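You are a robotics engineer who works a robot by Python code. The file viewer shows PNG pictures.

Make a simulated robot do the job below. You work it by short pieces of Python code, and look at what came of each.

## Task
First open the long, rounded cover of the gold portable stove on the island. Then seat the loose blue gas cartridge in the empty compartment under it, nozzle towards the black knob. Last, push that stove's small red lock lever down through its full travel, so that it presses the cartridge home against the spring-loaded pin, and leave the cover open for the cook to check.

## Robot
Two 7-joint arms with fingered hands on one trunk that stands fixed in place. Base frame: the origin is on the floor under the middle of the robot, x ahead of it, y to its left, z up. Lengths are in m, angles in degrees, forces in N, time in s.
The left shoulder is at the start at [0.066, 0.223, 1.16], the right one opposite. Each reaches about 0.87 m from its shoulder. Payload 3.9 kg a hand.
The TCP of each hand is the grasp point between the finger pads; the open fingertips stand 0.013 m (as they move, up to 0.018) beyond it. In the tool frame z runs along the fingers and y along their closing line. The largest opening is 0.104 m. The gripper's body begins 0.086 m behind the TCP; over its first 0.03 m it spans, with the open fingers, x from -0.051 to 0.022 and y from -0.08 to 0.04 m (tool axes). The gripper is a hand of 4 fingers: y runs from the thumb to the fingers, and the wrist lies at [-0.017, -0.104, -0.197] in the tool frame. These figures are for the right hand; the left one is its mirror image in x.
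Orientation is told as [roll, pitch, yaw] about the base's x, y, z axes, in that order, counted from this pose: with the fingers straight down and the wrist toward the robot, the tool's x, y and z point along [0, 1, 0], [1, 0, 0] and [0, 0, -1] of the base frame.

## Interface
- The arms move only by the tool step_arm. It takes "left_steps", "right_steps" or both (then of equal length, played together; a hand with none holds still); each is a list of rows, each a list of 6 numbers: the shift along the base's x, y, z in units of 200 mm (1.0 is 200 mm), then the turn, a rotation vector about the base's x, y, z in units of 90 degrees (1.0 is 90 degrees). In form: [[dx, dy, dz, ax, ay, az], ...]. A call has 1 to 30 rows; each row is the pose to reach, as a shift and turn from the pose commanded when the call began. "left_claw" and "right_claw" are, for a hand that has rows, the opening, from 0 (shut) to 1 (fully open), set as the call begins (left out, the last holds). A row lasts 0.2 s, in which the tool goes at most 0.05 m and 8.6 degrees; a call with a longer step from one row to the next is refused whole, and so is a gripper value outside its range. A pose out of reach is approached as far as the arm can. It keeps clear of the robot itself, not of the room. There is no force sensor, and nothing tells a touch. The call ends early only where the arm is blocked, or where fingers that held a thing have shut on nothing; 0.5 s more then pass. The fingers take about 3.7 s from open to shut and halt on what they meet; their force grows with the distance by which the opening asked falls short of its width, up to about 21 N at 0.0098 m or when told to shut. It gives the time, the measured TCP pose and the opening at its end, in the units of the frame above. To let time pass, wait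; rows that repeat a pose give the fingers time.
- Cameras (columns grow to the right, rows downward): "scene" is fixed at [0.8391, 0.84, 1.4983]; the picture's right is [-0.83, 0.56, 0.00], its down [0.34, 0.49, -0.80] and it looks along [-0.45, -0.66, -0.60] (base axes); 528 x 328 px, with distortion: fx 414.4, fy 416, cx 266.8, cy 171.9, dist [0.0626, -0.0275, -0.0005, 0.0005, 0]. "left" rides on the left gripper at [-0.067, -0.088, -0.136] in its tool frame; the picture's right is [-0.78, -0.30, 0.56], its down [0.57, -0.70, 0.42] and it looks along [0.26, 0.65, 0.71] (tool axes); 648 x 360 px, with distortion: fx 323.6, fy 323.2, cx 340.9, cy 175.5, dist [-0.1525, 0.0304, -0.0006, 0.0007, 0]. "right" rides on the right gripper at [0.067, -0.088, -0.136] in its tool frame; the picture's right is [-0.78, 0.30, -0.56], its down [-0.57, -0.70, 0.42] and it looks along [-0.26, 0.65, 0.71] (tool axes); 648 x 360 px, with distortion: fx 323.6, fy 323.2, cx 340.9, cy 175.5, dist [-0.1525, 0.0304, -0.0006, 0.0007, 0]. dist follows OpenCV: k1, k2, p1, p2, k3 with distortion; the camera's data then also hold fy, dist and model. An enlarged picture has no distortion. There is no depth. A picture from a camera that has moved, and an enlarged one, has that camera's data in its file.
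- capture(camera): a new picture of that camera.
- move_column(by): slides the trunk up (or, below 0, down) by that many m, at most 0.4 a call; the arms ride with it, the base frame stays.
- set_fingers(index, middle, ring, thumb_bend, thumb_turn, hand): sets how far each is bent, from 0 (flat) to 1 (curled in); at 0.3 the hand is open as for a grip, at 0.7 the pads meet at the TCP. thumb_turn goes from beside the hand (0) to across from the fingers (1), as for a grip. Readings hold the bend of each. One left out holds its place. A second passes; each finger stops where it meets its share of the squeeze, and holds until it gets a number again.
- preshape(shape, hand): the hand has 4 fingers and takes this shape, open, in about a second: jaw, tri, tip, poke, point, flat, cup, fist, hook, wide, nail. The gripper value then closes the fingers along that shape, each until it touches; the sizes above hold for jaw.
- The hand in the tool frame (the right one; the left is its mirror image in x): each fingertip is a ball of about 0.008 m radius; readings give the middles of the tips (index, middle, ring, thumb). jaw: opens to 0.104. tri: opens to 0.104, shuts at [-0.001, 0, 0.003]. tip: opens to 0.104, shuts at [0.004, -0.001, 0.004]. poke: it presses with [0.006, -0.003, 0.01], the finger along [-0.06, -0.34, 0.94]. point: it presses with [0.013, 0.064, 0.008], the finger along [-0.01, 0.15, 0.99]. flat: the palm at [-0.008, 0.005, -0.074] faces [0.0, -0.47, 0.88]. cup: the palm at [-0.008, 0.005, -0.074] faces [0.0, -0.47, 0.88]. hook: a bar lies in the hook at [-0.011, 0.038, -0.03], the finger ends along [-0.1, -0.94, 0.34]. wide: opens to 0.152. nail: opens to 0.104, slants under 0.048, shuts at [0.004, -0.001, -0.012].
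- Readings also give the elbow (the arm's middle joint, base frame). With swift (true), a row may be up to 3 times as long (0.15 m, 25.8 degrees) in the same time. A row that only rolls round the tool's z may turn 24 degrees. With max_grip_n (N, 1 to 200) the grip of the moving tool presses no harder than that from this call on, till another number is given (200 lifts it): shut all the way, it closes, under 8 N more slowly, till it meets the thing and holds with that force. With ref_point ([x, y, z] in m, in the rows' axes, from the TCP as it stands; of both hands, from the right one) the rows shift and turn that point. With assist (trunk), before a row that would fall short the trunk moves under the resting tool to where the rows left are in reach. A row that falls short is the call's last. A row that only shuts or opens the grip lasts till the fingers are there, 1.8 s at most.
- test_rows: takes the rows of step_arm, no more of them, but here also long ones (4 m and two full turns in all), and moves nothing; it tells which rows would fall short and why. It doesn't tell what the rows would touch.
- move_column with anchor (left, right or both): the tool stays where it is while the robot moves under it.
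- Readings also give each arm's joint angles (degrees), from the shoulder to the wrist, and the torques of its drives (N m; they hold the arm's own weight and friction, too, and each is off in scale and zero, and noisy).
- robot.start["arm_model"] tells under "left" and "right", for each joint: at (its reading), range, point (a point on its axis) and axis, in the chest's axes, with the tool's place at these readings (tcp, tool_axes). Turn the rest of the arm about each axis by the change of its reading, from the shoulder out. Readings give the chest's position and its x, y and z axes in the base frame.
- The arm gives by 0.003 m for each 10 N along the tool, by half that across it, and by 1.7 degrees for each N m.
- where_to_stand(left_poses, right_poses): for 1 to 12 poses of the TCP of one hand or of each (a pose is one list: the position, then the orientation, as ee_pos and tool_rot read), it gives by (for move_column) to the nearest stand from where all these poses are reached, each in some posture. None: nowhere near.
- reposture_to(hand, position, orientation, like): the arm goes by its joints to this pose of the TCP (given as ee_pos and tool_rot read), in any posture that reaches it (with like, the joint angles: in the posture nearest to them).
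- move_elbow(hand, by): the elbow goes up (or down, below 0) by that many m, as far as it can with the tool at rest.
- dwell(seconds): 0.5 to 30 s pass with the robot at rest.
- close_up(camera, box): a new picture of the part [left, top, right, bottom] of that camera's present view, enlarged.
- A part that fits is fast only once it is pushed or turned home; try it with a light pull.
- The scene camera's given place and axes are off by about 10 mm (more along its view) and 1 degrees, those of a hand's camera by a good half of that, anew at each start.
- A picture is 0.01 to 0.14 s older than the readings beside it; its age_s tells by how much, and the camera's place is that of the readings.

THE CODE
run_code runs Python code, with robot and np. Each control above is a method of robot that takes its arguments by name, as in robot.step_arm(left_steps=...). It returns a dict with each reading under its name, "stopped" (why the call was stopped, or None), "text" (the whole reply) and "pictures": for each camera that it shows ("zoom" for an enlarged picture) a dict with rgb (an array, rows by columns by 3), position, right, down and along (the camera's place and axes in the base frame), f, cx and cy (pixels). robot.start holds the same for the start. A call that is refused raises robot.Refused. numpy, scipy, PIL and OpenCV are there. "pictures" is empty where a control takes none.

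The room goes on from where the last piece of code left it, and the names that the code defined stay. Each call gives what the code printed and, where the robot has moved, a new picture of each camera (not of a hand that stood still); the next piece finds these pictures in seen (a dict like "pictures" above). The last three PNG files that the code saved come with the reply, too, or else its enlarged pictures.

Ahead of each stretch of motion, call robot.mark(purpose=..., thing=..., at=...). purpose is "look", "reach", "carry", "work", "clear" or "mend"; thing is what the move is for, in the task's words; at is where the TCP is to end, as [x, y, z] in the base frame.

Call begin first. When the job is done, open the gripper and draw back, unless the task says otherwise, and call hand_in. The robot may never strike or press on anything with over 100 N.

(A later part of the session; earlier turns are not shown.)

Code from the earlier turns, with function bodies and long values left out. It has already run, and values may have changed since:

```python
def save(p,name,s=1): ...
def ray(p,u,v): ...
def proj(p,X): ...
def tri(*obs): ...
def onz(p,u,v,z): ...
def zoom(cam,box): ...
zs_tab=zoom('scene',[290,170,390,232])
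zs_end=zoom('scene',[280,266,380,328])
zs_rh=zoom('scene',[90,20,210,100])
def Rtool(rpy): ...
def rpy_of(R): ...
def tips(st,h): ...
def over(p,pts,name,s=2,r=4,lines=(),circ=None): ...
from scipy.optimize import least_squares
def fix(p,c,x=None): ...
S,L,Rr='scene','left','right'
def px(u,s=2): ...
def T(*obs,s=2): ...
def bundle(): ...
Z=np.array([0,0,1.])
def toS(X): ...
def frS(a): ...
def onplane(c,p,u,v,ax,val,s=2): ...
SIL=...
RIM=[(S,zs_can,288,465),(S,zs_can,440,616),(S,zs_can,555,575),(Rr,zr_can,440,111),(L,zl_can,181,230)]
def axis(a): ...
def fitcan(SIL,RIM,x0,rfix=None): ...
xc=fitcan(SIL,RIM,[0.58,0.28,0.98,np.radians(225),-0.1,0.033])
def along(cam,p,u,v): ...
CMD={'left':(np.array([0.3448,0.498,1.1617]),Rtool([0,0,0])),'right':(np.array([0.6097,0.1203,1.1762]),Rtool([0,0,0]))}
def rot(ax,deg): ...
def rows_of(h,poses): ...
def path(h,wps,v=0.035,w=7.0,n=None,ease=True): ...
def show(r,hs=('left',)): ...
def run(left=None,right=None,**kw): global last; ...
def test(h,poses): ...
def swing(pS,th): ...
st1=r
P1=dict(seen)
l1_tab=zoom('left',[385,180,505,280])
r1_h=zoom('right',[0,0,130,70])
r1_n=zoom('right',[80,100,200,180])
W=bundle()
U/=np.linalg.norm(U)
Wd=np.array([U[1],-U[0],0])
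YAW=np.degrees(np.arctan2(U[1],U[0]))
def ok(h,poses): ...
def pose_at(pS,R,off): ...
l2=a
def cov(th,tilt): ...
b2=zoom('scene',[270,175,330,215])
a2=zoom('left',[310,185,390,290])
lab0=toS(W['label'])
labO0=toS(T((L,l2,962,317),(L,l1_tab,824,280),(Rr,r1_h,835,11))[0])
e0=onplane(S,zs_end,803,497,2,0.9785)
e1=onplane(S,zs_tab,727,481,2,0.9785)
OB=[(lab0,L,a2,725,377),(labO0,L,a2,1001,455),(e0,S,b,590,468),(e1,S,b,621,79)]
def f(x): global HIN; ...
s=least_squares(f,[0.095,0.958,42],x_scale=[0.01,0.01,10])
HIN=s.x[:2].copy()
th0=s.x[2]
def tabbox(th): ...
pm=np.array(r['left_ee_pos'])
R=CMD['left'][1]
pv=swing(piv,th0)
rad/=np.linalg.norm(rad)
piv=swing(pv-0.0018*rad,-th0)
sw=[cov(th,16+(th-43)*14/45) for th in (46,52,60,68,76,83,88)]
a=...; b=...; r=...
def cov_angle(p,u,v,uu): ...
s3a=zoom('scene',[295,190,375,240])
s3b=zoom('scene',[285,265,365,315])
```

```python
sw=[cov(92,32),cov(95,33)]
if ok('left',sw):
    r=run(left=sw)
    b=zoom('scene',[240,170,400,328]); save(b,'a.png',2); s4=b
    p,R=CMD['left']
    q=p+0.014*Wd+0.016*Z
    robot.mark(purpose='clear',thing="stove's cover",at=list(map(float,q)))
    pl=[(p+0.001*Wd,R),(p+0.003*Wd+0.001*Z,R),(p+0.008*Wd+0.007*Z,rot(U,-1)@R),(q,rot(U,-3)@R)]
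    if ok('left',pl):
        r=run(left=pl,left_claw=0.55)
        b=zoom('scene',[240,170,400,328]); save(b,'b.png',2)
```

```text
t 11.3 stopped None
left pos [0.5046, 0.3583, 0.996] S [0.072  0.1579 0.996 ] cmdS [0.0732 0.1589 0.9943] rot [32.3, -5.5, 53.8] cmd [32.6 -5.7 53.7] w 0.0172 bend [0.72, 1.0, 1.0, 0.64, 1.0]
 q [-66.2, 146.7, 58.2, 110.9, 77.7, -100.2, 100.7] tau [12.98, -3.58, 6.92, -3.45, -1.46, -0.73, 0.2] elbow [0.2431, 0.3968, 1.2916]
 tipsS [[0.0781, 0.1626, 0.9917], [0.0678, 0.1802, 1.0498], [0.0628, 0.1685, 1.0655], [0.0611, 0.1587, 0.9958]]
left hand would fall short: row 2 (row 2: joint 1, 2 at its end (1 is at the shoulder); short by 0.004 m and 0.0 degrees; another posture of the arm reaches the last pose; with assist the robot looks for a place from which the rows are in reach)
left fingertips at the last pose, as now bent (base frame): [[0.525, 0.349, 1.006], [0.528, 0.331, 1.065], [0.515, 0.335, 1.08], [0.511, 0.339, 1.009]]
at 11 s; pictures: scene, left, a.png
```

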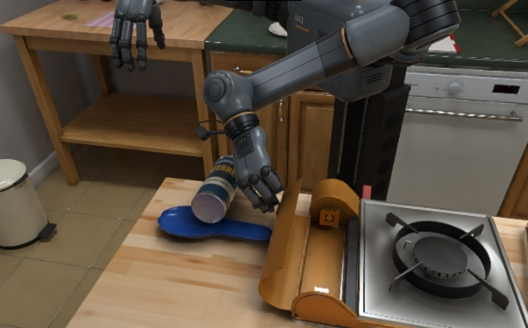

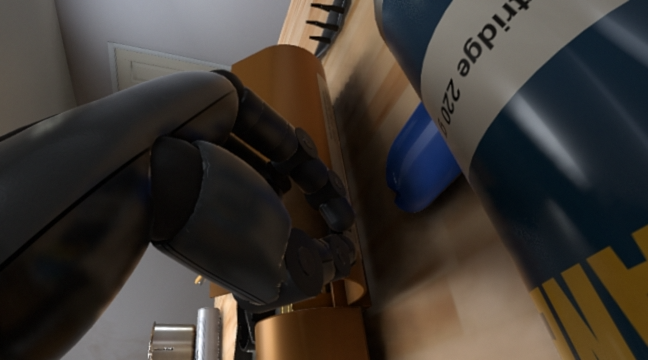

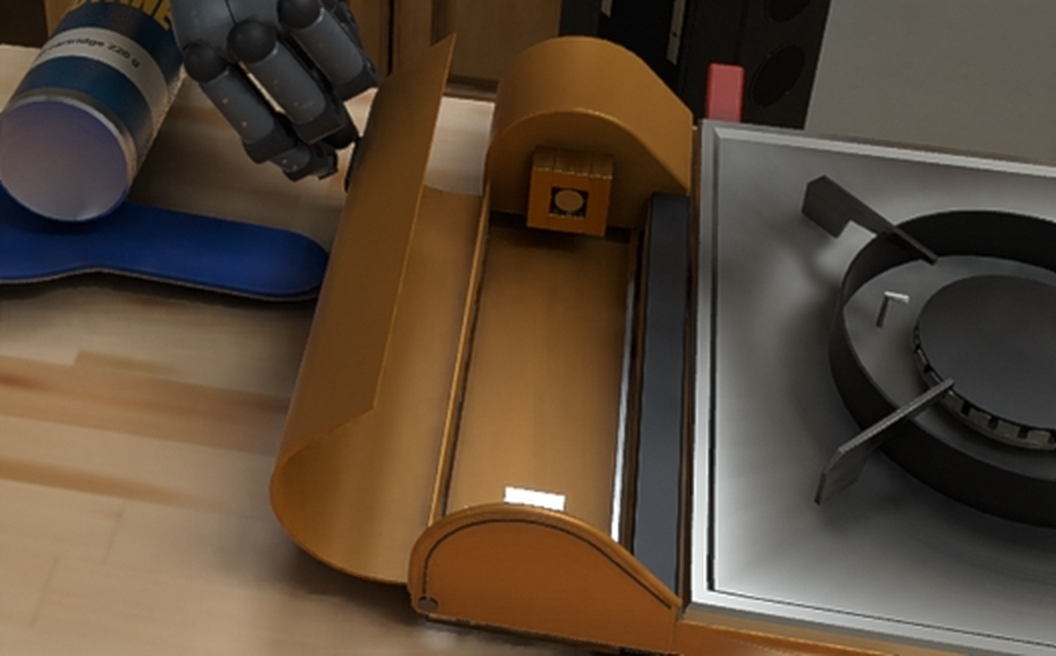

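```python
print(cov_angle(s4,374,408,0.2625))
uw=0.0508
top=onplane(S,s3a,473,208,0,uw);print('block top at wall',top)
fe=onplane(S,s3a,467,281,2,top[2]);print('front edge',fe)
for nm,(u,v) in dict(TL=(342,266),TR=(591,297),BL=(325,449),BR=(567,480),hole=(456,373),hTL=(404,325),hBR=(507,422)).items(): print(nm,onplane(S,s3a,u,v,0,fe[0]))
for nm,(u,v) in dict(darkL=(718,342),darkR=(832,355),wallbotL=(208,397),wallbotR=(690,458),wallTop=(205,301),floorL=(212,450),floorR=(645,503),rod=(660,457)).items(): print(nm,onplane(S,s3a,u,v,0,uw))
for z in (0.97,0.98,0.99,1.0): print(z,onplane(S,s3b,393,292,2,z),onplane(S,s3b,577,320,2,z),onplane(S,s3b,573,366,2,z))
# finger joints of the open right hand, in the tool frame
p0=np.array(robot.start['right_ee_pos']);Rq=Rtool(robot.start['right_tool_rot'])
def intool(c,p,u,v,x,p0,Rq):
    o,d=ray(fix(p,c),px(u),px(v));o=Rq.T@(o-p0);d=Rq.T@d;return o+d*(x-o[0])/d[0]
for nm,u,v,x in (('mcp',385,180,0.012),('pip',370,415,0.022),('dip',348,532,0.021),('tmcp',740,255,0.013),('tip',797,379,0.011)): print(nm,intool(S,zs_rh,u,v,x,p0,Rq))
p0=np.array(st1['left_ee_pos']);Rq=Rtool(st1['left_tool_rot'])
for nm,u,v,x in (('pip',2*297,2*119,-0.021),('dip',2*327,2*150,-0.02),('tmcp',2*312,2*276,-0.013),('tip',2*358,2*296,-0.011)): print('half',nm,intool(L,P1['left'],u,v,x,p0,Rq))
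xc=fitcan(SIL+[(Rr,r1_n,u,v) for u,v in ((520,88),(620,3),(1000,410),(1200,180))],RIM,xc);cb=xc[:3];ca=axis(xc[3:5]);print(toS(cb),toS(cb+0.186*ca),toS(W['noz']),(W['noz']-cb)@ca)
```

```text
(array([0.2625, 0.1122, 1.05  ]), np.float64(0.09093661172343452), np.float64(89.40281788646706))
block top at wall [0.0508 0.0566 0.9917]
front edge [0.0664 0.0563 0.9917]
TL [0.0664 0.0735 0.9915]
TR [0.0664 0.0394 0.9917]
BL [0.0664 0.0733 0.9571]
BR [0.0664 0.0393 0.9574]
hole [0.0664 0.0564 0.9746]
hTL [0.0664 0.0642 0.9822]
hBR [0.0664 0.0486 0.9668]
darkL [0.0508 0.0206 0.9729]
darkR [0.0508 0.0048 0.9732]
wallbotL [0.0508 0.0912 0.9498]
wallbotR [0.0508 0.022  0.9503]
wallTop [0.0508 0.0928 0.9681]
floorL [0.0508 0.09   0.9395]
floorR [0.0508 0.0273 0.9405]
rod [0.0508 0.0262 0.9497]
0.97 [0.2219 0.0673 0.97  ] [0.2218 0.0459 0.97  ] [0.2284 0.0458 0.97  ]
0.98 [0.23   0.0671 0.98  ] [0.2299 0.0461 0.98  ] [0.2364 0.046  0.98  ]
0.99 [0.2381 0.067  0.99  ] [0.238  0.0463 0.99  ] [0.2443 0.0463 0.99  ]
1.0 [0.2462 0.0668 1.    ] [0.246  0.0466 1.    ] [0.2523 0.0465 1.    ]
mcp [ 0.012   0.0298 -0.0801]
pip [ 0.022   0.045  -0.0368]
dip [ 0.021   0.0542 -0.0127]
tmcp [ 0.013  -0.0434 -0.0497]
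tip [ 0.011  -0.0538 -0.0183]
half pip [-0.021   0.0443 -0.0363]
half dip [-0.02    0.0394 -0.0116]
half tmcp [-0.013  -0.0409 -0.0462]
half tip [-0.011  -0.042  -0.0158]
[0.6081 0.2931 0.9899] [225.2167  -7.2035] 0.03274605340430131 [-0.4 -0.5 -0.5  0.   0.4 -0.4  0.1  0.5  0.2 -0.1 -0.3 -0.2 -0.1 -0.1
 -0.  -0.6  0.   1.4  0.   0.2  0.   0.4 -0.5  0.2 -0.1  0.4 -0.2  0.2]
[0.0996 0.277  0.9899] [-0.0849  0.2784  0.9666] [-0.0839  0.2785  0.9663] 0.18497798722104256
at 11 s; pictures: none, as the robot has not moved
```

```python
X,e=T((L,a,473,557),(S,s3a,342,266));print('socket corner',toS(X),e)
prof0=np.array([(0.0045,0.9785),(0.02,0.9915),(0.035,1.004),(0.045,1.010),(0.055,1.0135),(0.063,1.0143),(0.072,1.0132),(0.083,1.007),(0.092,0.997),(0.096,0.9854),(0.0965,0.961)])
tt=np.linspace(0,len(prof0)-1,80);prof0d=np.stack([np.interp(tt,np.arange(len(prof0)),prof0[:,i]) for i in (0,1)],1)
profO=np.array([swing([0,w,z],89.5)[1:] for w,z in prof0d])
def chain(pts,r,n=4): return [np.r_[np.array(a)+(np.array(b)-np.array(a))*t,r] for a,b in zip(pts[:-1],pts[1:]) for t in np.linspace(0,1,n)]
def hand(shape,wd):
    y=wd/2+0.008
    sp=chain([(-0.012,0.03,-0.08),(-0.011,0.045,-0.0365),(-0.011,0.021+0.56*y,-0.012)],0.011)+[np.r_[-0.011,y,0.005,0.009]]
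    sp+=chain([(0,-0.03,-0.085),(0,-0.042,-0.048)],0.016)+chain([(0,-0.042,-0.048),(0,-0.027-0.45*y,-0.017)],0.012)+[np.r_[0,-y,0.0025,0.0105]]
    if shape=='jaw':
        sp+=chain([(0.011,0.032,-0.077),(0.011,0.048,-0.035),(0.011,0.023+0.56*y,-0.011)],0.011)+[np.r_[0.011,y,0.006,0.009]]
        sp+=chain([(0.033,0.028,-0.083),(0.034,0.044,-0.04),(0.034,0.021+0.56*y,-0.016)],0.011)+[np.r_[0.034,y,0.001,0.009]]
    else:
        sp+=chain([(0.011,0.032,-0.077),(0.011,0.035,-0.03),(0.011,0.008,-0.027),(0.011,-0.004,-0.045)],0.011)
        sp+=chain([(0.033,0.028,-0.083),(0.033,0.028,-0.038),(0.031,0.003,-0.036),(0.03,-0.007,-0.054)],0.011)
    sp+=[np.r_[-0.067,-0.088,-0.136,0.025],np.r_[0.01,-0.02,-0.11,0.04],np.r_[0.017,-0.104,-0.197,0.05]]
    return np.array(sp)
def clear(pose,sp,can=True):
    C=toS(pose[0]+sp[:,:3]@pose[1].T);out={}
    du=np.maximum(0,np.maximum(0.0524-C[:,0],C[:,0]-0.2625))
    out['cover']=np.min(np.hypot(np.min(np.linalg.norm(C[:,None,1:]-profO[None],axis=2),1),du)-sp[:,3])
    if can:
        B=frS(C)-cb;t=np.clip(B@ca,0,0.16);out['can']=np.min(np.linalg.norm(B-t[:,None]*ca,axis=1)-0.0328-sp[:,3])
    return {k:round(float(v)*1000) for k,v in out.items()}
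xg=-ca; yg=np.cross([0,0,-1.],xg); yg/=np.linalg.norm(yg); Rg=np.stack([xg,yg,np.cross(xg,yg)],1); print(rpy_of(Rg),yg@Wd)
pg=cb+ca*0.084-Rg[:,2]*0.007; print(toS(pg))
p,R=CMD['left']
wps=[(p+0.007*Wd+0.008*Z,rot(Z,-4)@rot(U,-2)@R),(frS([0.066,0.195,1.05]),rot(U,17)@Rtool([0,0,32])),(frS([0.04,0.245,1.075]),rot(U,4)@Rtool([0,0,-8])),(pg-0.062*Rg[:,2],Rg)]
pl=[(p+0.0005*Z,rot(Z,-0.5)@R),(p+0.002*Z+0.002*Wd,rot(Z,-1.5)@rot(U,-0.5)@R)]+path('left',wps)
sp=hand('tip',0.06)
for q in pl: print(toS(q[0]),rpy_of(q[1]).round(),clear(q,sp))
print(clear(pl[-1],hand('jaw',0.104)))
test('left',pl+[(pg,Rg)])
```

```text
socket corner [0.0637 0.0729 0.9911] [0.0016, 0.0016]
[  7.2035   0.     -44.7833] 0.9999713884776101
[0.0154 0.2777 0.9863]
[0.0732 0.1589 0.9948] [33. -6. 53.] {'cover': 2, 'can': 32}
[0.0732 0.1609 0.9963] [32. -6. 52.] {'cover': 5, 'can': 35}
[0.0733 0.1644 1.0003] [31. -6. 51.] {'cover': 9, 'can': 41}
[0.072  0.1739 1.0151] [27. -4. 46.] {'cover': 22, 'can': 51}
[0.0703 0.1818 1.0303] [23. -1. 41.] {'cover': 32, 'can': 48}
[0.068  0.1895 1.0436] [19.  2. 36.] {'cover': 43, 'can': 44}
[0.0649 0.1979 1.0523] [16.  4. 30.] {'cover': 53, 'can': 38}
[0.0615 0.2066 1.0587] [13.  5. 24.] {'cover': 61, 'can': 34}
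[0.058  0.2153 1.0641] [10.  6. 18.] {'cover': 68, 'can': 32}
[0.0541 0.2237 1.0686] [ 7.  6. 11.] {'cover': 75, 'can': 33}
[0.0498 0.2319 1.0722] [5. 6. 4.] {'cover': 81, 'can': 35}
[0.0447 0.2395 1.0744] [ 3.  4. -3.] {'cover': 86, 'can': 38}
[0.0387 0.2463 1.075 ] [ 2.  3. -9.] {'cover': 89, 'can': 41}
[0.0325 0.2526 1.0735] [  3.   1. -16.] {'cover': 92, 'can': 43}
[0.0265 0.2587 1.0701] [  3.   1. -23.] {'cover': 94, 'can': 43}
[0.0206 0.2646 1.065 ] [  4.   0. -29.] {'cover': 96, 'can': 41}
[0.015  0.2703 1.0585] [  5.  -0. -36.] {'cover': 97, 'can': 38}
[0.0095 0.2759 1.0508] [  7.  -0. -43.] {'cover': 99, 'can': 34}
[0.0076 0.2777 1.0478] [  7.   0. -45.] {'cover': 100, 'can': 33}
{'cover': 82, 'can': 45}
every row is in reach
left fingertips at the last pose, as now bent (base frame): [[0.549, 0.224, 0.984], [0.551, 0.237, 1.044], [0.562, 0.252, 1.053], [0.542, 0.241, 0.986]]
at 14 s; pictures: scene
```

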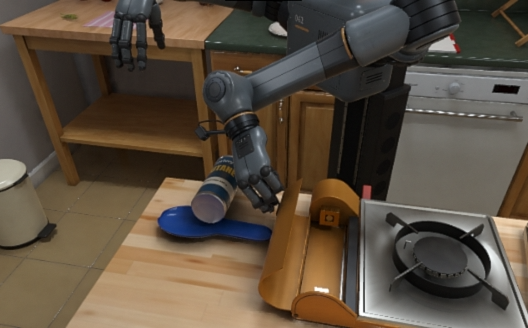

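```python
print(min(clear(q,hand('tip',0.104))['can'] for q in pl))
robot.mark(purpose='reach',thing='blue gas cartridge',at=list(map(float,pg)))
r=run(left=pl,left_claw=1.0,max_grip_n=200)
if not r['stopped'] and np.linalg.norm(np.array(r['left_ee_pos'])-CMD['left'][0])<0.006:
    r=robot.preshape(shape='jaw',hand='left'); show(r)
def canlines(c,a,ts=(0.0,0.156),rad=0.0328):
    e1=np.cross(a,Z);e1/=np.linalg.norm(e1);e2=np.cross(a,e1);an=np.linspace(0,2*np.pi,40)[:,None]
    return [c+a*t+rad*(np.cos(an)*e1+np.sin(an)*e2) for t in ts]
a=zoom('left',[250,60,648,360]); over(fix(a,L),[W['noz'],W['Et'],W['Eb'],W['n']],'a.png',lines=canlines(cb,ca))
b=zoom('scene',[140,90,400,328]); over(fix(b,S),tips(r,'left'),'b.png',lines=canlines(cb,ca))
```

```text
25
t 17.8 stopped None
left pos [0.5455, 0.2272, 1.0462] S [0.0087 0.2797 1.0462] cmdS [0.0076 0.2777 1.0478] rot [7.2, 0.0, -44.8] cmd [  7.2   0.  -44.8] w 0.0925 bend [0.31, 0.93, 0.95, 0.36, 0.98]
 q [-48.6, 127.1, 54.6, 118.4, 109.7, -38.5, -1.7] tau [10.05, 2.12, 8.97, -4.31, -0.9, 0.65, 0.06] elbow [0.1603, 0.4531, 1.3091]
 tipsS [[-0.0021, 0.3382, 1.0416], [0.0133, 0.2769, 1.0932], [0.0319, 0.2724, 1.1033], [0.0084, 0.2204, 1.0453]]
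t 18.7 stopped None
left pos [0.5455, 0.2272, 1.0464] S [0.0087 0.2797 1.0464] cmdS [0.0076 0.2777 1.0478] rot [7.3, 0.1, -44.5] cmd [  7.2   0.  -44.8] w 0.0912 bend [0.31, 0.36, 0.36, 0.36, 0.98]
 q [-48.7, 127.1, 54.6, 118.3, 109.7, -38.6, -1.5] tau [10.85, 1.51, 8.74, -4.28, -0.93, 0.69, 0.04] elbow [0.1603, 0.4531, 1.3091]
 tipsS [[-0.0018, 0.3383, 1.0416], [0.0206, 0.3313, 1.0441], [0.043, 0.331, 1.0486], [0.0081, 0.2204, 1.0456]]
at 19 s; pictures: scene, left, a.png, b.png
```

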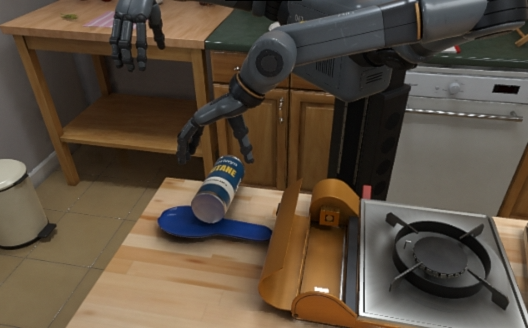

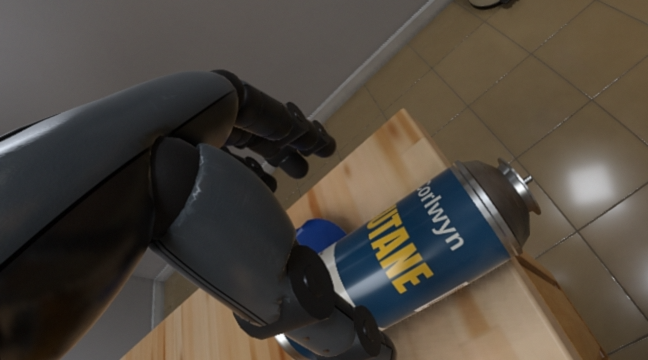

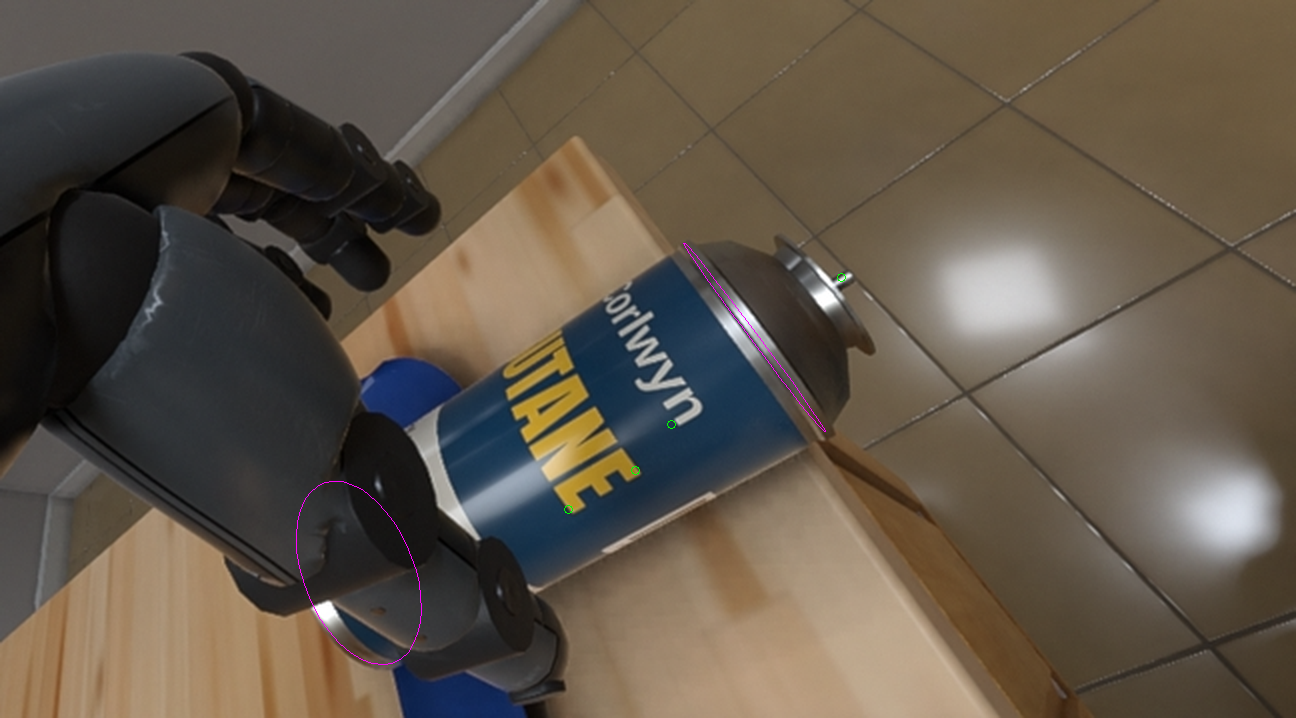

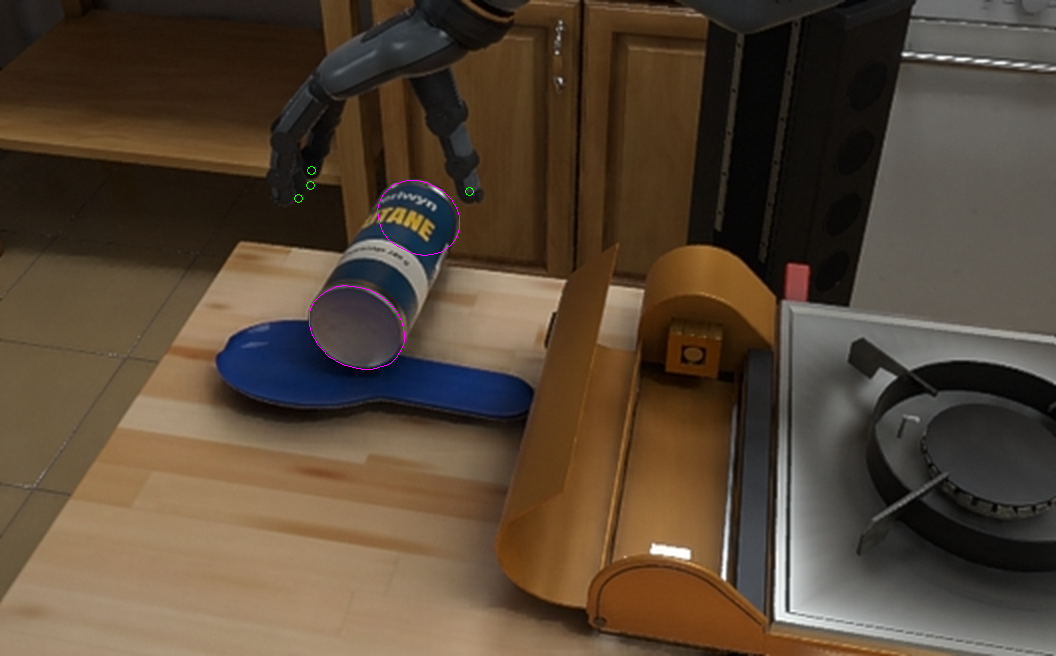

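```python
l5=a
def resync(r,h='left'): CMD[h]=(np.array(r[h+'_ee_pos']),CMD[h][1])
resync(r)
pl=path('left',[(pg,Rg)],v=0.02)
if ok('left',pl):
    r=run(left=pl,left_claw=0.8)
    a=zoom('left',[250,60,648,360]); over(fix(a,L),[W['noz'],W['Et'],W['Eb'],W['n']],'a.png',lines=canlines(cb,ca))
    b=zoom('scene',[160,140,290,230]); over(fix(b,S),tips(r,'left'),'b.png',lines=canlines(cb,ca,(0,0.084)),circ=0.008)
    c=zoom('right',[70,10,290,180]); over(fix(c,Rr),tips(r,'left'),'c.png',lines=canlines(cb,ca,(0,0.084)),circ=0.008)
```

```text
t 22.8 stopped None
left pos [0.5481, 0.2347, 0.9886] S [0.0158 0.2763 0.9886] cmdS [0.0154 0.2777 0.9863] rot [7.2, 0.0, -44.8] cmd [  7.2   0.  -44.8] w 0.0819 bend [0.39, 0.38, 0.38, 0.39, 0.99]
 q [-50.9, 130.4, 46.5, 119.0, 105.0, -28.2, -0.2] tau [11.23, 0.82, 8.42, -3.29, -0.87, 0.62, 0.11] elbow [0.1715, 0.4463, 1.3121]
 tipsS [[0.0058, 0.3243, 0.984], [0.0282, 0.3247, 0.9855], [0.0499, 0.3254, 0.9931], [0.0155, 0.2296, 0.9854]]
at 23 s; pictures: scene, left, a.png, b.png, c.png
```

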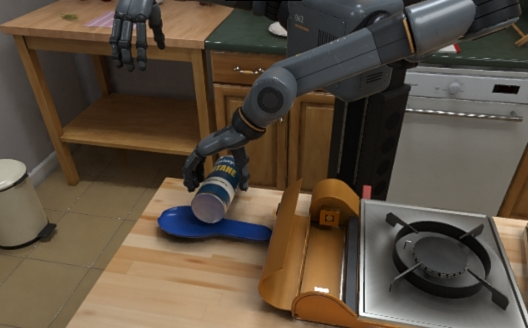

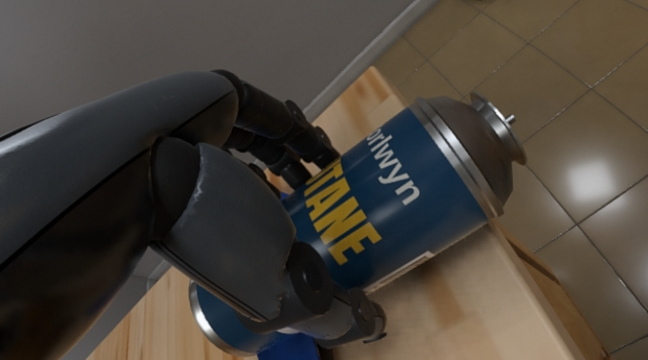

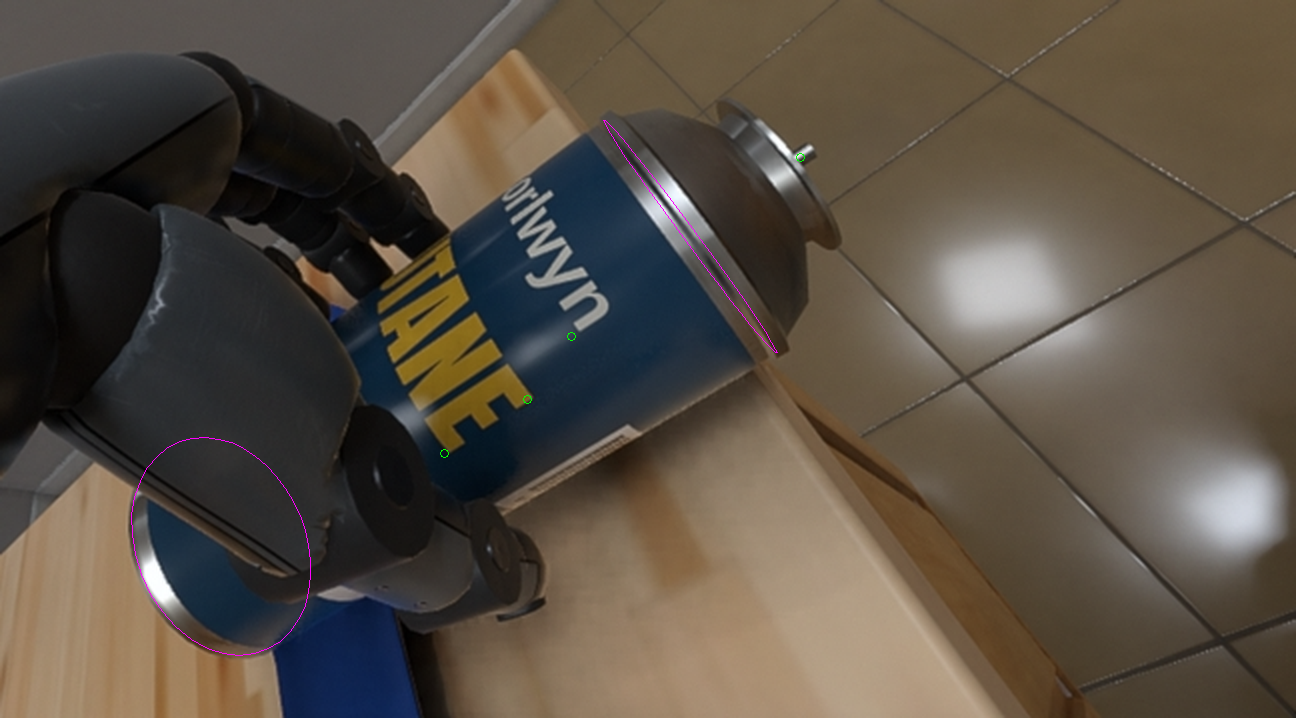

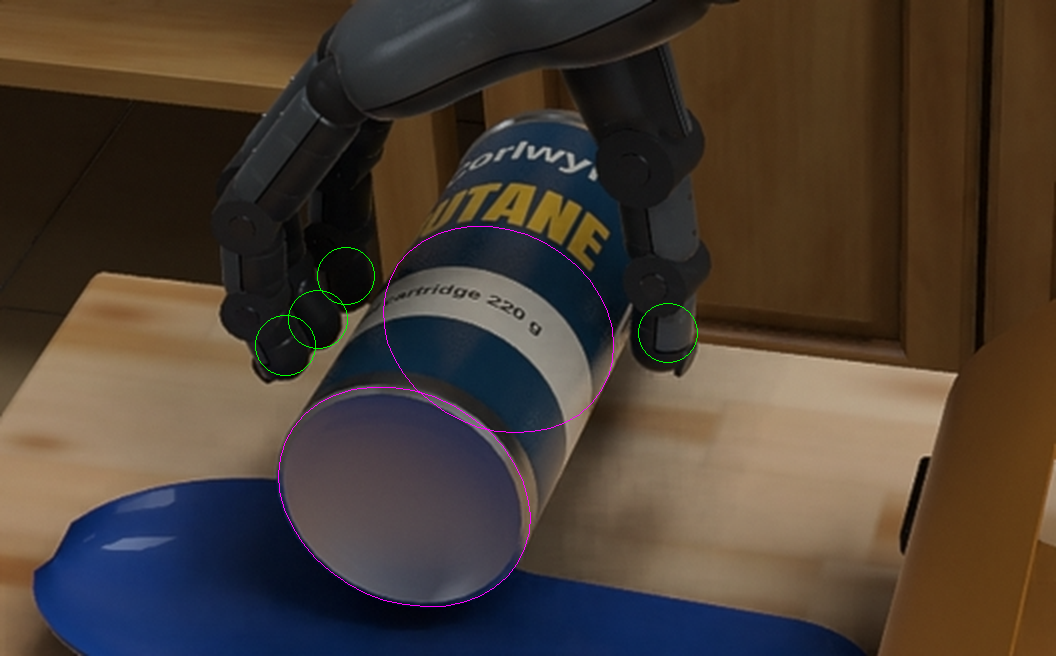

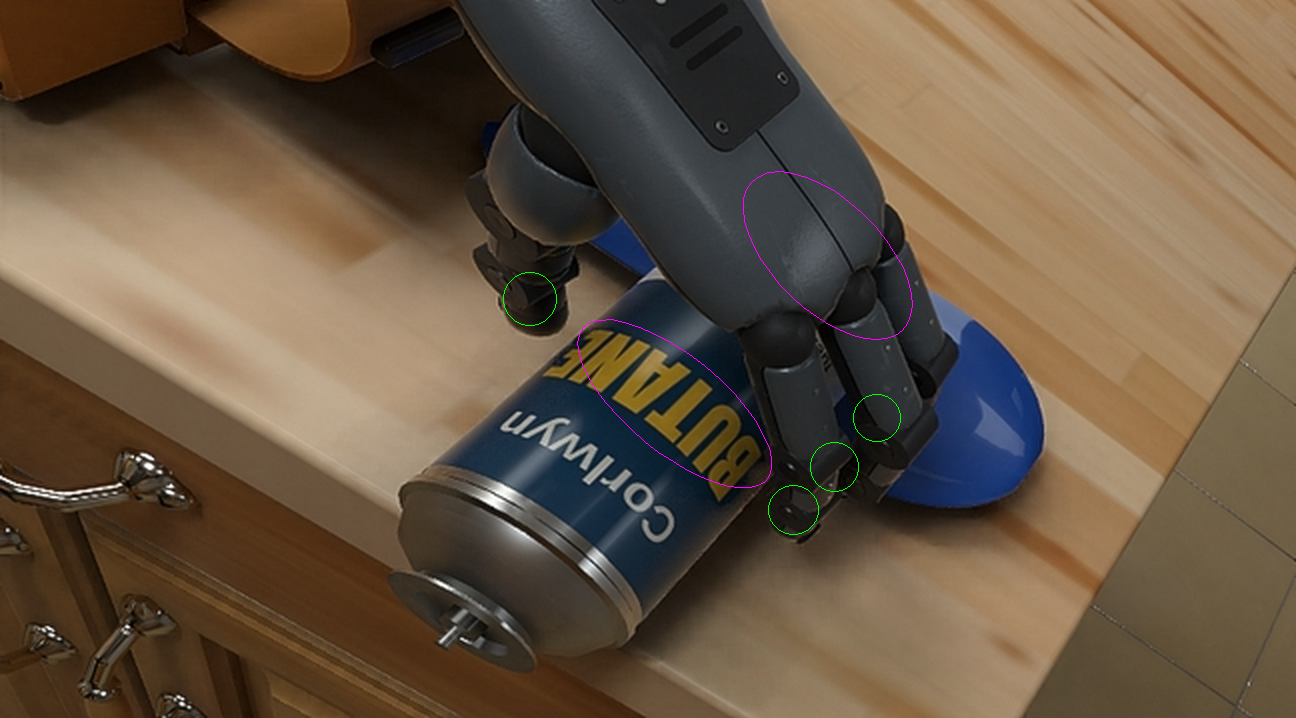

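```python
l6=a
CMD['left']=(frS([0.0156,0.2768,0.9877]),Rg)
q=frS([0.0156,0.2772,0.9852])
r=run(left=[(q,Rg)]*4,left_claw=0.0)
a=zoom('left',[250,60,648,360]); over(fix(a,L),[W['noz'],W['Et'],W['Eb'],W['n']],'a.png',lines=canlines(cb,ca))
b=zoom('scene',[160,140,290,230]); over(fix(b,S),tips(r,'left'),'b.png',lines=canlines(cb,ca,(0,0.084)),circ=0.008)
print(r['left_fingertips'])
```

```text
t 24.1 stopped None
left pos [0.5485, 0.2324, 0.9854] S [0.0145 0.2782 0.9854] cmdS [0.0156 0.2772 0.9852] rot [7.2, 0.0, -44.8] cmd [  7.2   0.  -44.8] w 0.062 bend [0.47, 0.47, 0.48, 0.46, 0.99]
 q [-51.1, 130.9, 46.2, 119.0, 104.4, -27.5, 0.4] tau [10.5, 0.97, 8.11, -3.55, -0.89, 0.57, 0.11] elbow [0.1739, 0.4449, 1.3101]
 tipsS [[0.0048, 0.3156, 0.9797], [0.0266, 0.3149, 0.9834], [0.0471, 0.3147, 0.9891], [0.0152, 0.2368, 0.9824]]
[[-0.0106, 0.0374, 0.0044], [0.0115, 0.0368, 0.0035], [0.0326, 0.0368, 0.0004], [0.0006, -0.0414, 0.0031]]
at 24 s; pictures: scene, left, a.png, b.png
```

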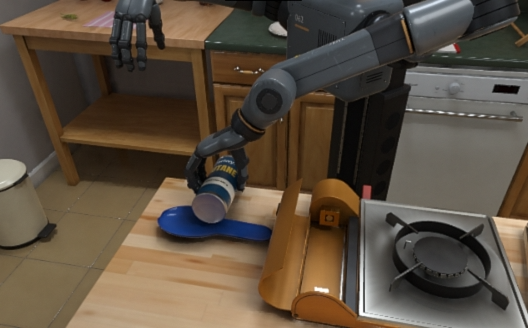

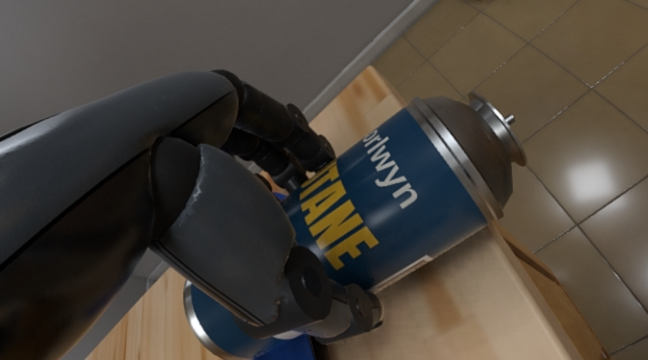

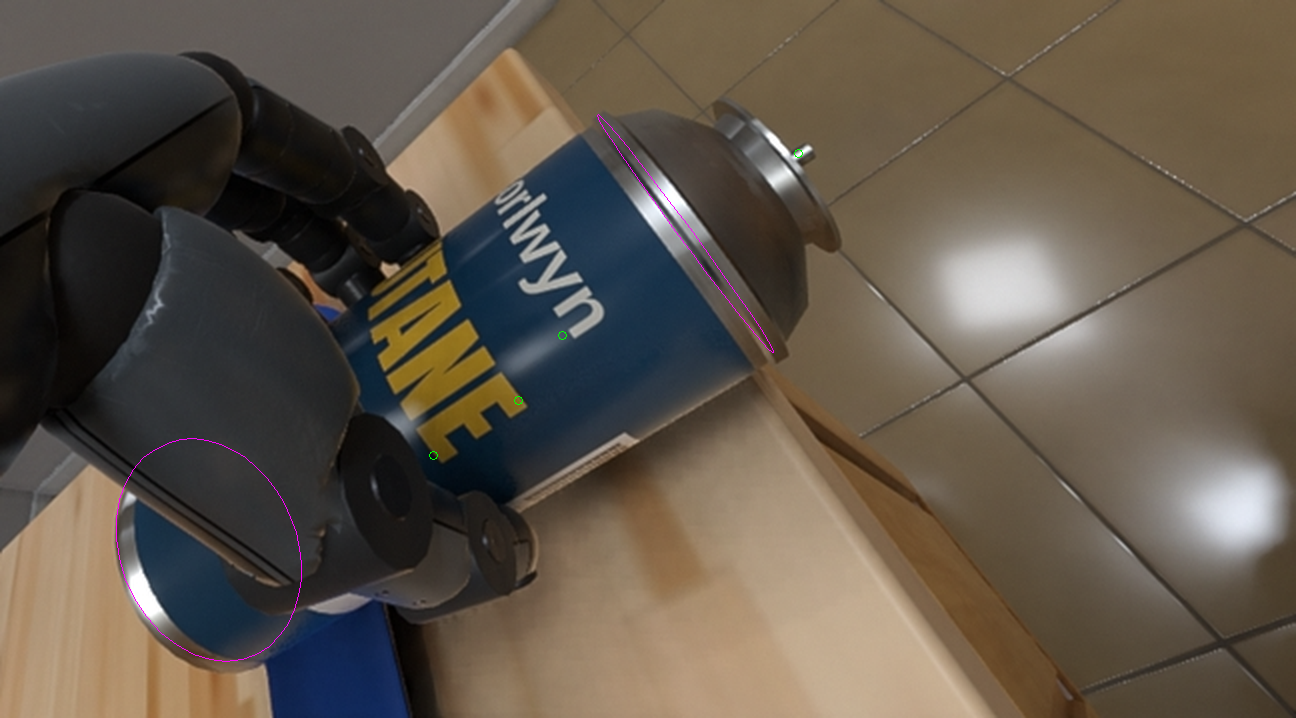

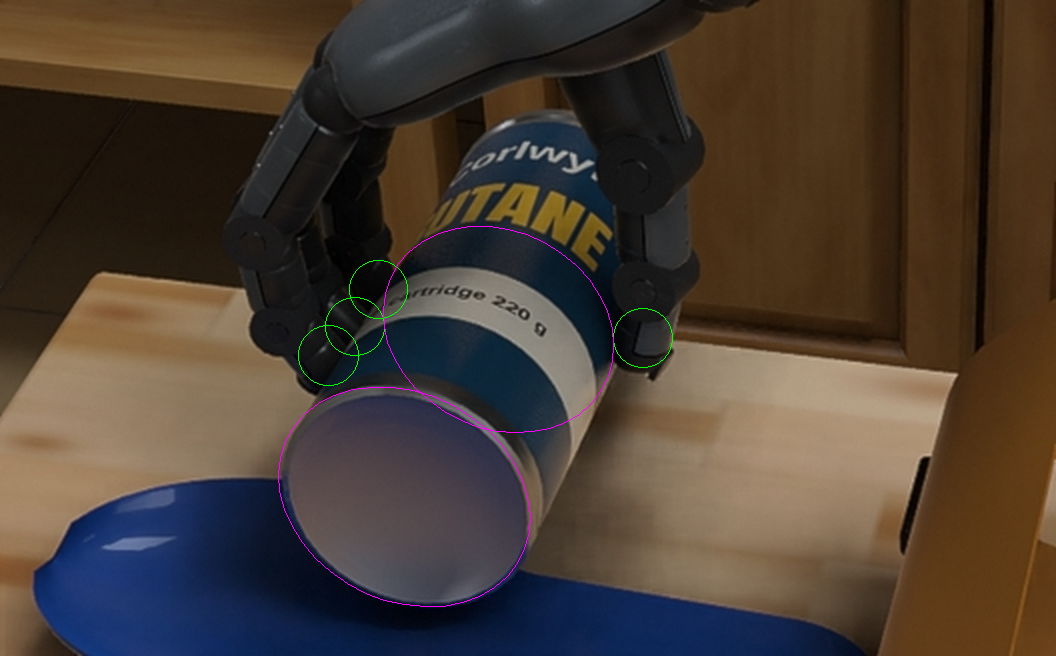

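```python
Rc=Rtool([0,0,YAW-90])
robot.mark(purpose='carry',thing='blue gas cartridge',at=list(map(float,frS([0.17,0.058,0.983]))))
p,R=CMD['left']
pl=[(p+0.005*Z,R),(p+0.017*Z,rot(Wd,-0.5)@R),(p+0.033*Z+0.002*U,rot(Wd,-1.5)@R),(p+0.045*Z+0.005*U,rot(Wd,-2.5)@R)]
print(rpy_of(pl[-1][1]))
if ok('left',pl):
    r=run(left=pl); st7=r
    l7=zoom('left',[170,60,570,360]); s7=zoom('scene',[150,125,280,215]); r7=zoom('right',[50,0,270,160])
    save(l7,'a.png',2);save(s7,'b.png',2);save(r7,'c.png',2); print(r['left_fingertips'])
```

```text
[  4.7036   0.0189 -44.7837]
t 25.2 stopped None
left pos [0.5525, 0.2376, 1.0293] S [0.021  0.2773 1.0293] cmdS [0.0206 0.2772 1.0302] rot [4.6, 0.1, -44.7] cmd [  4.7   0.  -44.8] w 0.0568 bend [0.48, 0.47, 0.48, 0.49, 1.0]
 q [-49.2, 129.4, 51.7, 114.7, 116.3, -36.1, -7.5] tau [12.29, 1.52, 10.12, -5.14, -0.92, 0.91, 0.06] elbow [0.1661, 0.4449, 1.3105]
 tipsS [[0.0111, 0.3148, 1.024], [0.0331, 0.314, 1.0267], [0.0538, 0.3138, 1.0315], [0.0207, 0.2386, 1.026]]
[[-0.0106, 0.0374, 0.0044], [0.0115, 0.0368, 0.0035], [0.0326, 0.0368, 0.0004], [-0.0002, -0.0387, 0.0034]]
at 25 s; pictures: scene, left, a.png, b.png, c.png
```

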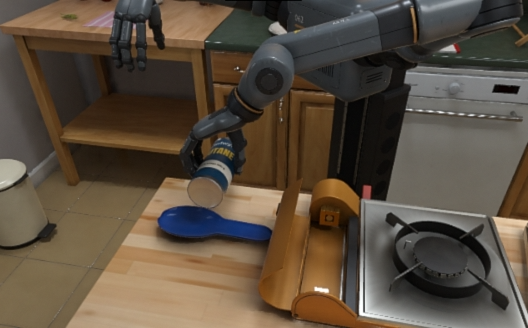

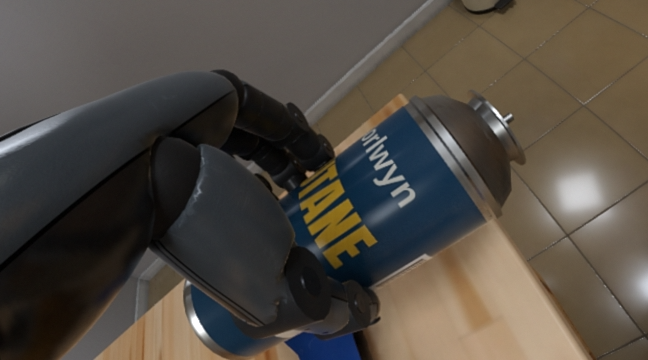

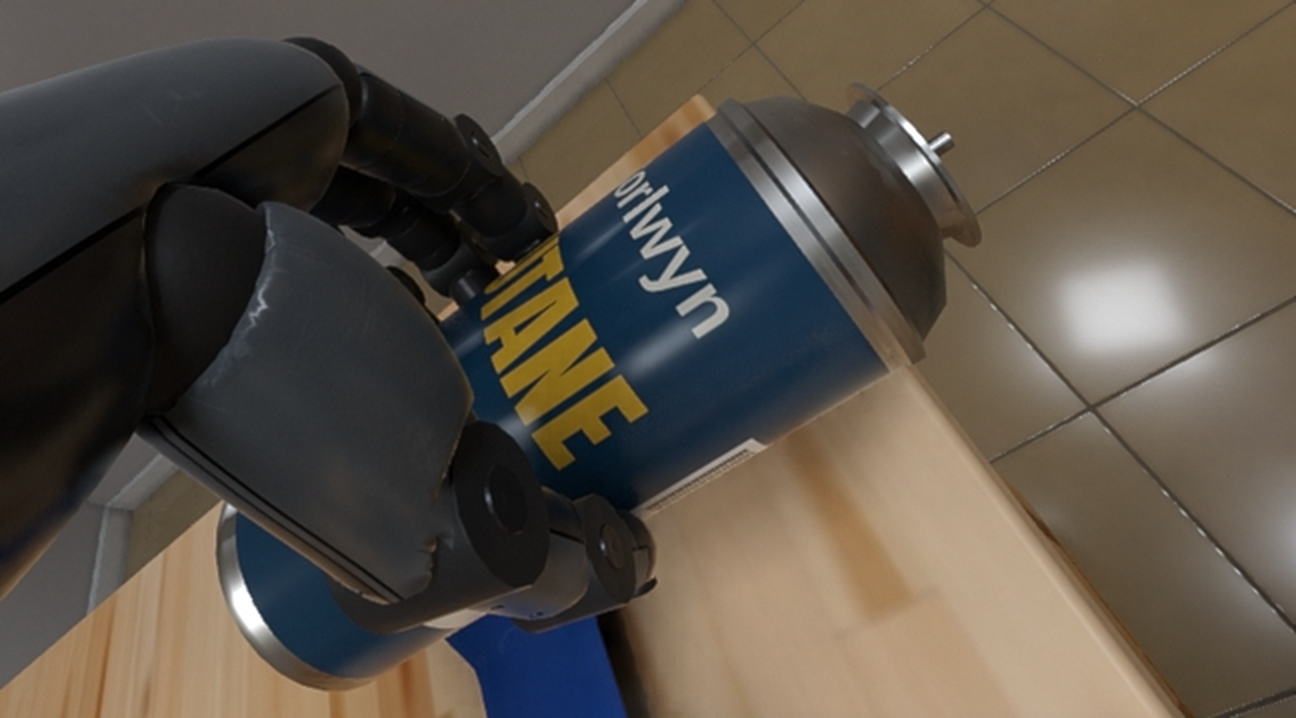

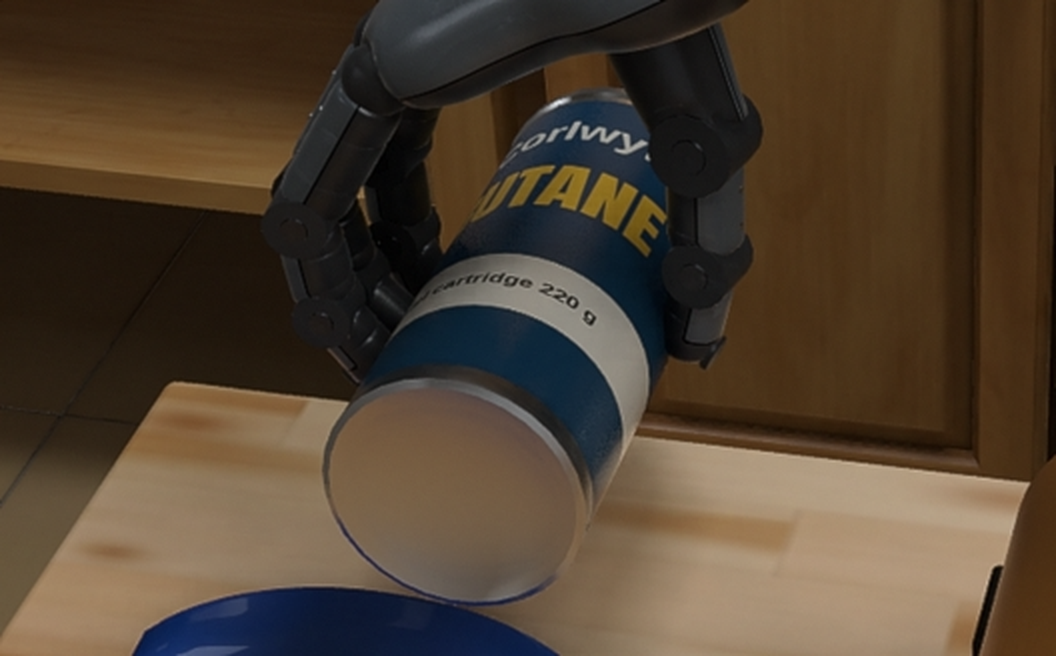

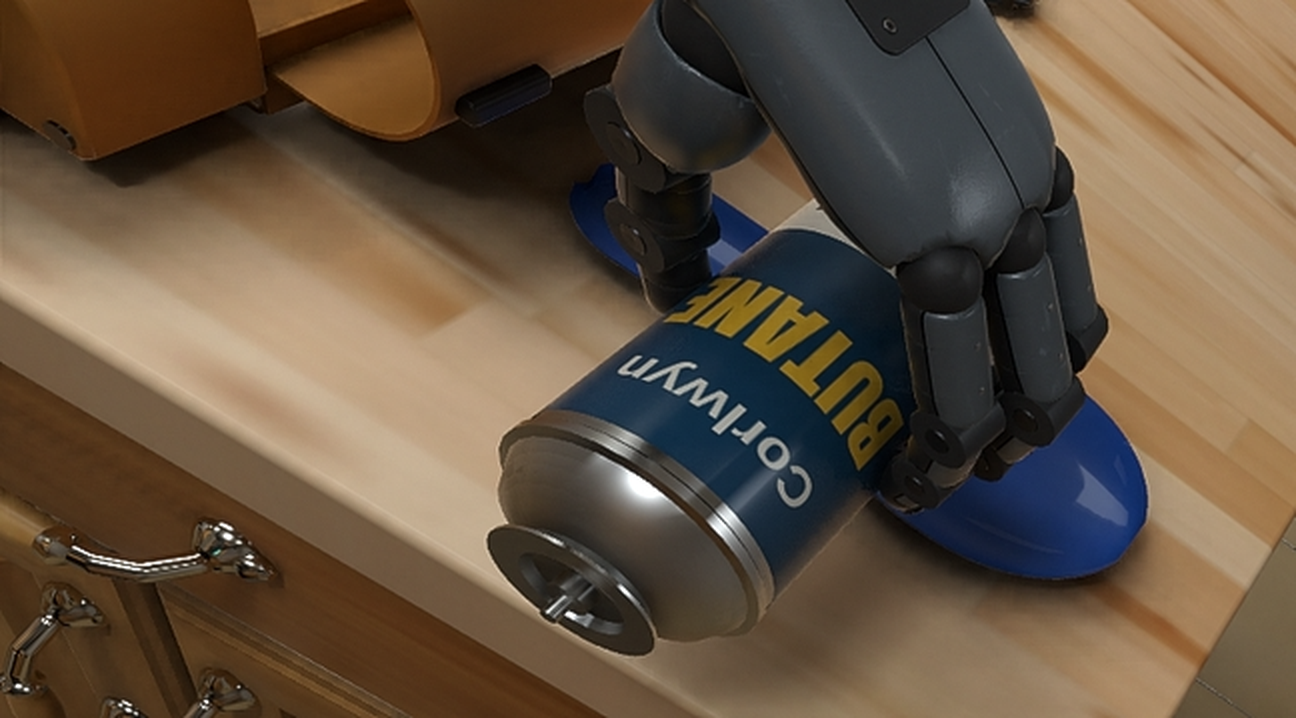

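```python
SIL7=[(L,l7,u,v) for u,v in [(600,202),(700,127),(770,443),(880,377),(400,664)]]+[(S,s7,u,v) for u,v in [(395,333),(465,225),(520,130),(620,462),(655,385)]]+[(Rr,r7,u,v) for u,v in [(560,397),(650,325),(760,237),(785,585),(860,502)]]
RIM7=[(S,s7,322,470),(S,s7,480,606),(S,s7,385,573),(S,s7,560,572),(L,l7,216,545),(L,l7,245,635),(L,l7,330,690)]
x7=fitcan(SIL7,RIM7,xc+[0,0,0.04,0,0.04,0],rfix=0.0328)
nz,e=T((L,l7,950,139),(Rr,r7,549,616));print(toS(nz),e)
pH,RH=CMD['left']
cb_t=RH.T@(x7[:3]-pH);ca_t=RH.T@axis(x7[3:5]);print('base',cb_t,'axis',ca_t,'noz',RH.T@(nz-pH),cb_t+0.186*ca_t)
wps=[(frS([0.05,0.26,1.095]),rot(Wd,2)@Rc),(frS([0.15,0.18,1.125]),Rc),(frS([0.235,0.085,1.125]),Rc)]
pl=path('left',wps,v=0.033)
def cansp(): return np.array([np.r_[cb_t+ca_t*t,0.0328] for t in np.linspace(0,0.156,14)])
for q in pl: print(toS(q[0]),clear(q,cansp(),False))
test('left',pl+[(frS([0.18,0.048,1.03]),rot(U,-8)@Rc),(frS([0.17,0.058,0.983]),rot(U,3)@Rc)])
cam=fix(seen['left'],L);Bc=np.stack([cam['right'],cam['down'],cam['along']],1)
Rm=Rtool(r['left_tool_rot']);Bt=Rm.T@Bc;ct=Rm.T@(cam['position']-np.array(r['left_ee_pos']))
def camat(pose):
    q=dict(cam);q['position']=pose[0]+pose[1]@ct;q['right'],q['down'],q['along']=(pose[1]@Bt).T;return q
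print(proj(camat(pl[-1]),frS([[0.25,0.056,1.0],[0.2,0.056,0.943],[0.066,0.056,0.99]])))
```

```text
[0.6121 0.2967 1.0307] [225.6645  -4.7115] 0.03271917815477528 [ 0.1 -0.1  0.2  0.1  0.5 -0.  -0.5  0.6 -0.  -0.4 -0.6 -0.4 -0.1 -0.4
 -1.   0.5  0.2 -0.1 -0.6  0.1 -0.2  0.1 -0.4]
[-0.0806  0.28    1.0167] [0.0016, 0.0016]
base [0.0841 0.0007 0.0064] axis [-1.      0.0078  0.0001] noz [-0.102   0.002   0.0052] [-0.1019  0.0022  0.0065]
[0.0246 0.2755 1.045 ] {'cover': 101}
[0.0351 0.2697 1.0734] {'cover': 106}
[0.0519 0.2587 1.0964] {'cover': 107}
[0.0749 0.2424 1.1087] {'cover': 100}
[0.0987 0.2244 1.1168] {'cover': 91}
[0.1223 0.2053 1.1223] {'cover': 80}
[0.1452 0.1848 1.1249] {'cover': 66}
[0.1669 0.1628 1.125 ] {'cover': 51}
[0.1881 0.1404 1.125 ] {'cover': 40}
[0.2087 0.1173 1.125 ] {'cover': 34}
[0.2284 0.0935 1.125 ] {'cover': 36}
[0.235 0.085 1.125] {'cover': 39}
every row is in reach
left fingertips at the last pose, as now bent (base frame): [[0.522, 0.464, 0.977], [0.537, 0.479, 0.977], [0.553, 0.494, 0.981], [0.476, 0.525, 0.982]]
[[420.3837 322.5355]
 [492.6609 300.2298]
 [642.5279 192.8219]]
at 25 s; pictures: scene
```

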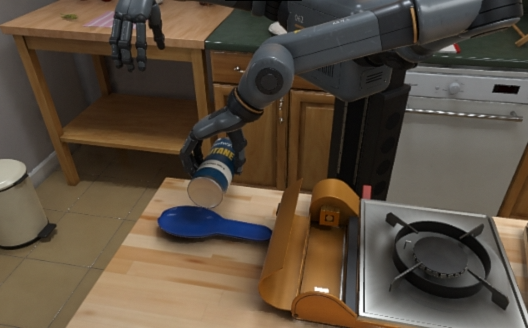

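```python
wps=[(frS([0.05,0.26,1.095]),rot(Wd,2)@Rc),(frS([0.145,0.175,1.125]),Rc),(frS([0.222,0.076,1.12]),Rc)]
pl=path('left',wps,v=0.033)
print(min(clear(q,cansp(),False)['cover'] for q in pl),proj(camat(pl[-1]),frS([[0.25,0.056,1.0],[0.2,0.056,0.943],[0.066,0.056,0.99]])))
if ok('left',pl):
    r=run(left=pl); st8=r
    l8a=zoom('left',[370,255,530,360]); l8b=zoom('left',[520,120,648,260]); s8=zoom('scene',[230,120,430,328])
    save(l8a,'a.png',2);save(l8b,'b.png',2);save(s8,'c.png',2)
```

```text
32 [[399.0669 318.5986]
 [473.1979 297.5815]
 [618.2118 191.2246]]
t 28.2 stopped None
left pos [0.553, 0.5211, 1.1206] S [0.221  0.0764 1.1206] cmdS [0.222 0.076 1.12 ] rot [-0.1, -0.1, -45.4] cmd [  0.    0.  -45.2] w 0.0574 bend [0.48, 0.47, 0.48, 0.48, 0.99]
 q [-61.6, 129.9, 59.1, 55.0, 149.9, -77.7, -60.5] tau [13.47, 2.96, 7.88, -4.14, -0.06, 0.47, 0.26] elbow [0.1773, 0.4499, 1.2957]
 tipsS [[0.2103, 0.1138, 1.1163], [0.2324, 0.1133, 1.1171], [0.2535, 0.1133, 1.1202], [0.221, 0.0377, 1.1171]]
at 28 s; pictures: scene, left, a.png, b.png, c.png
```

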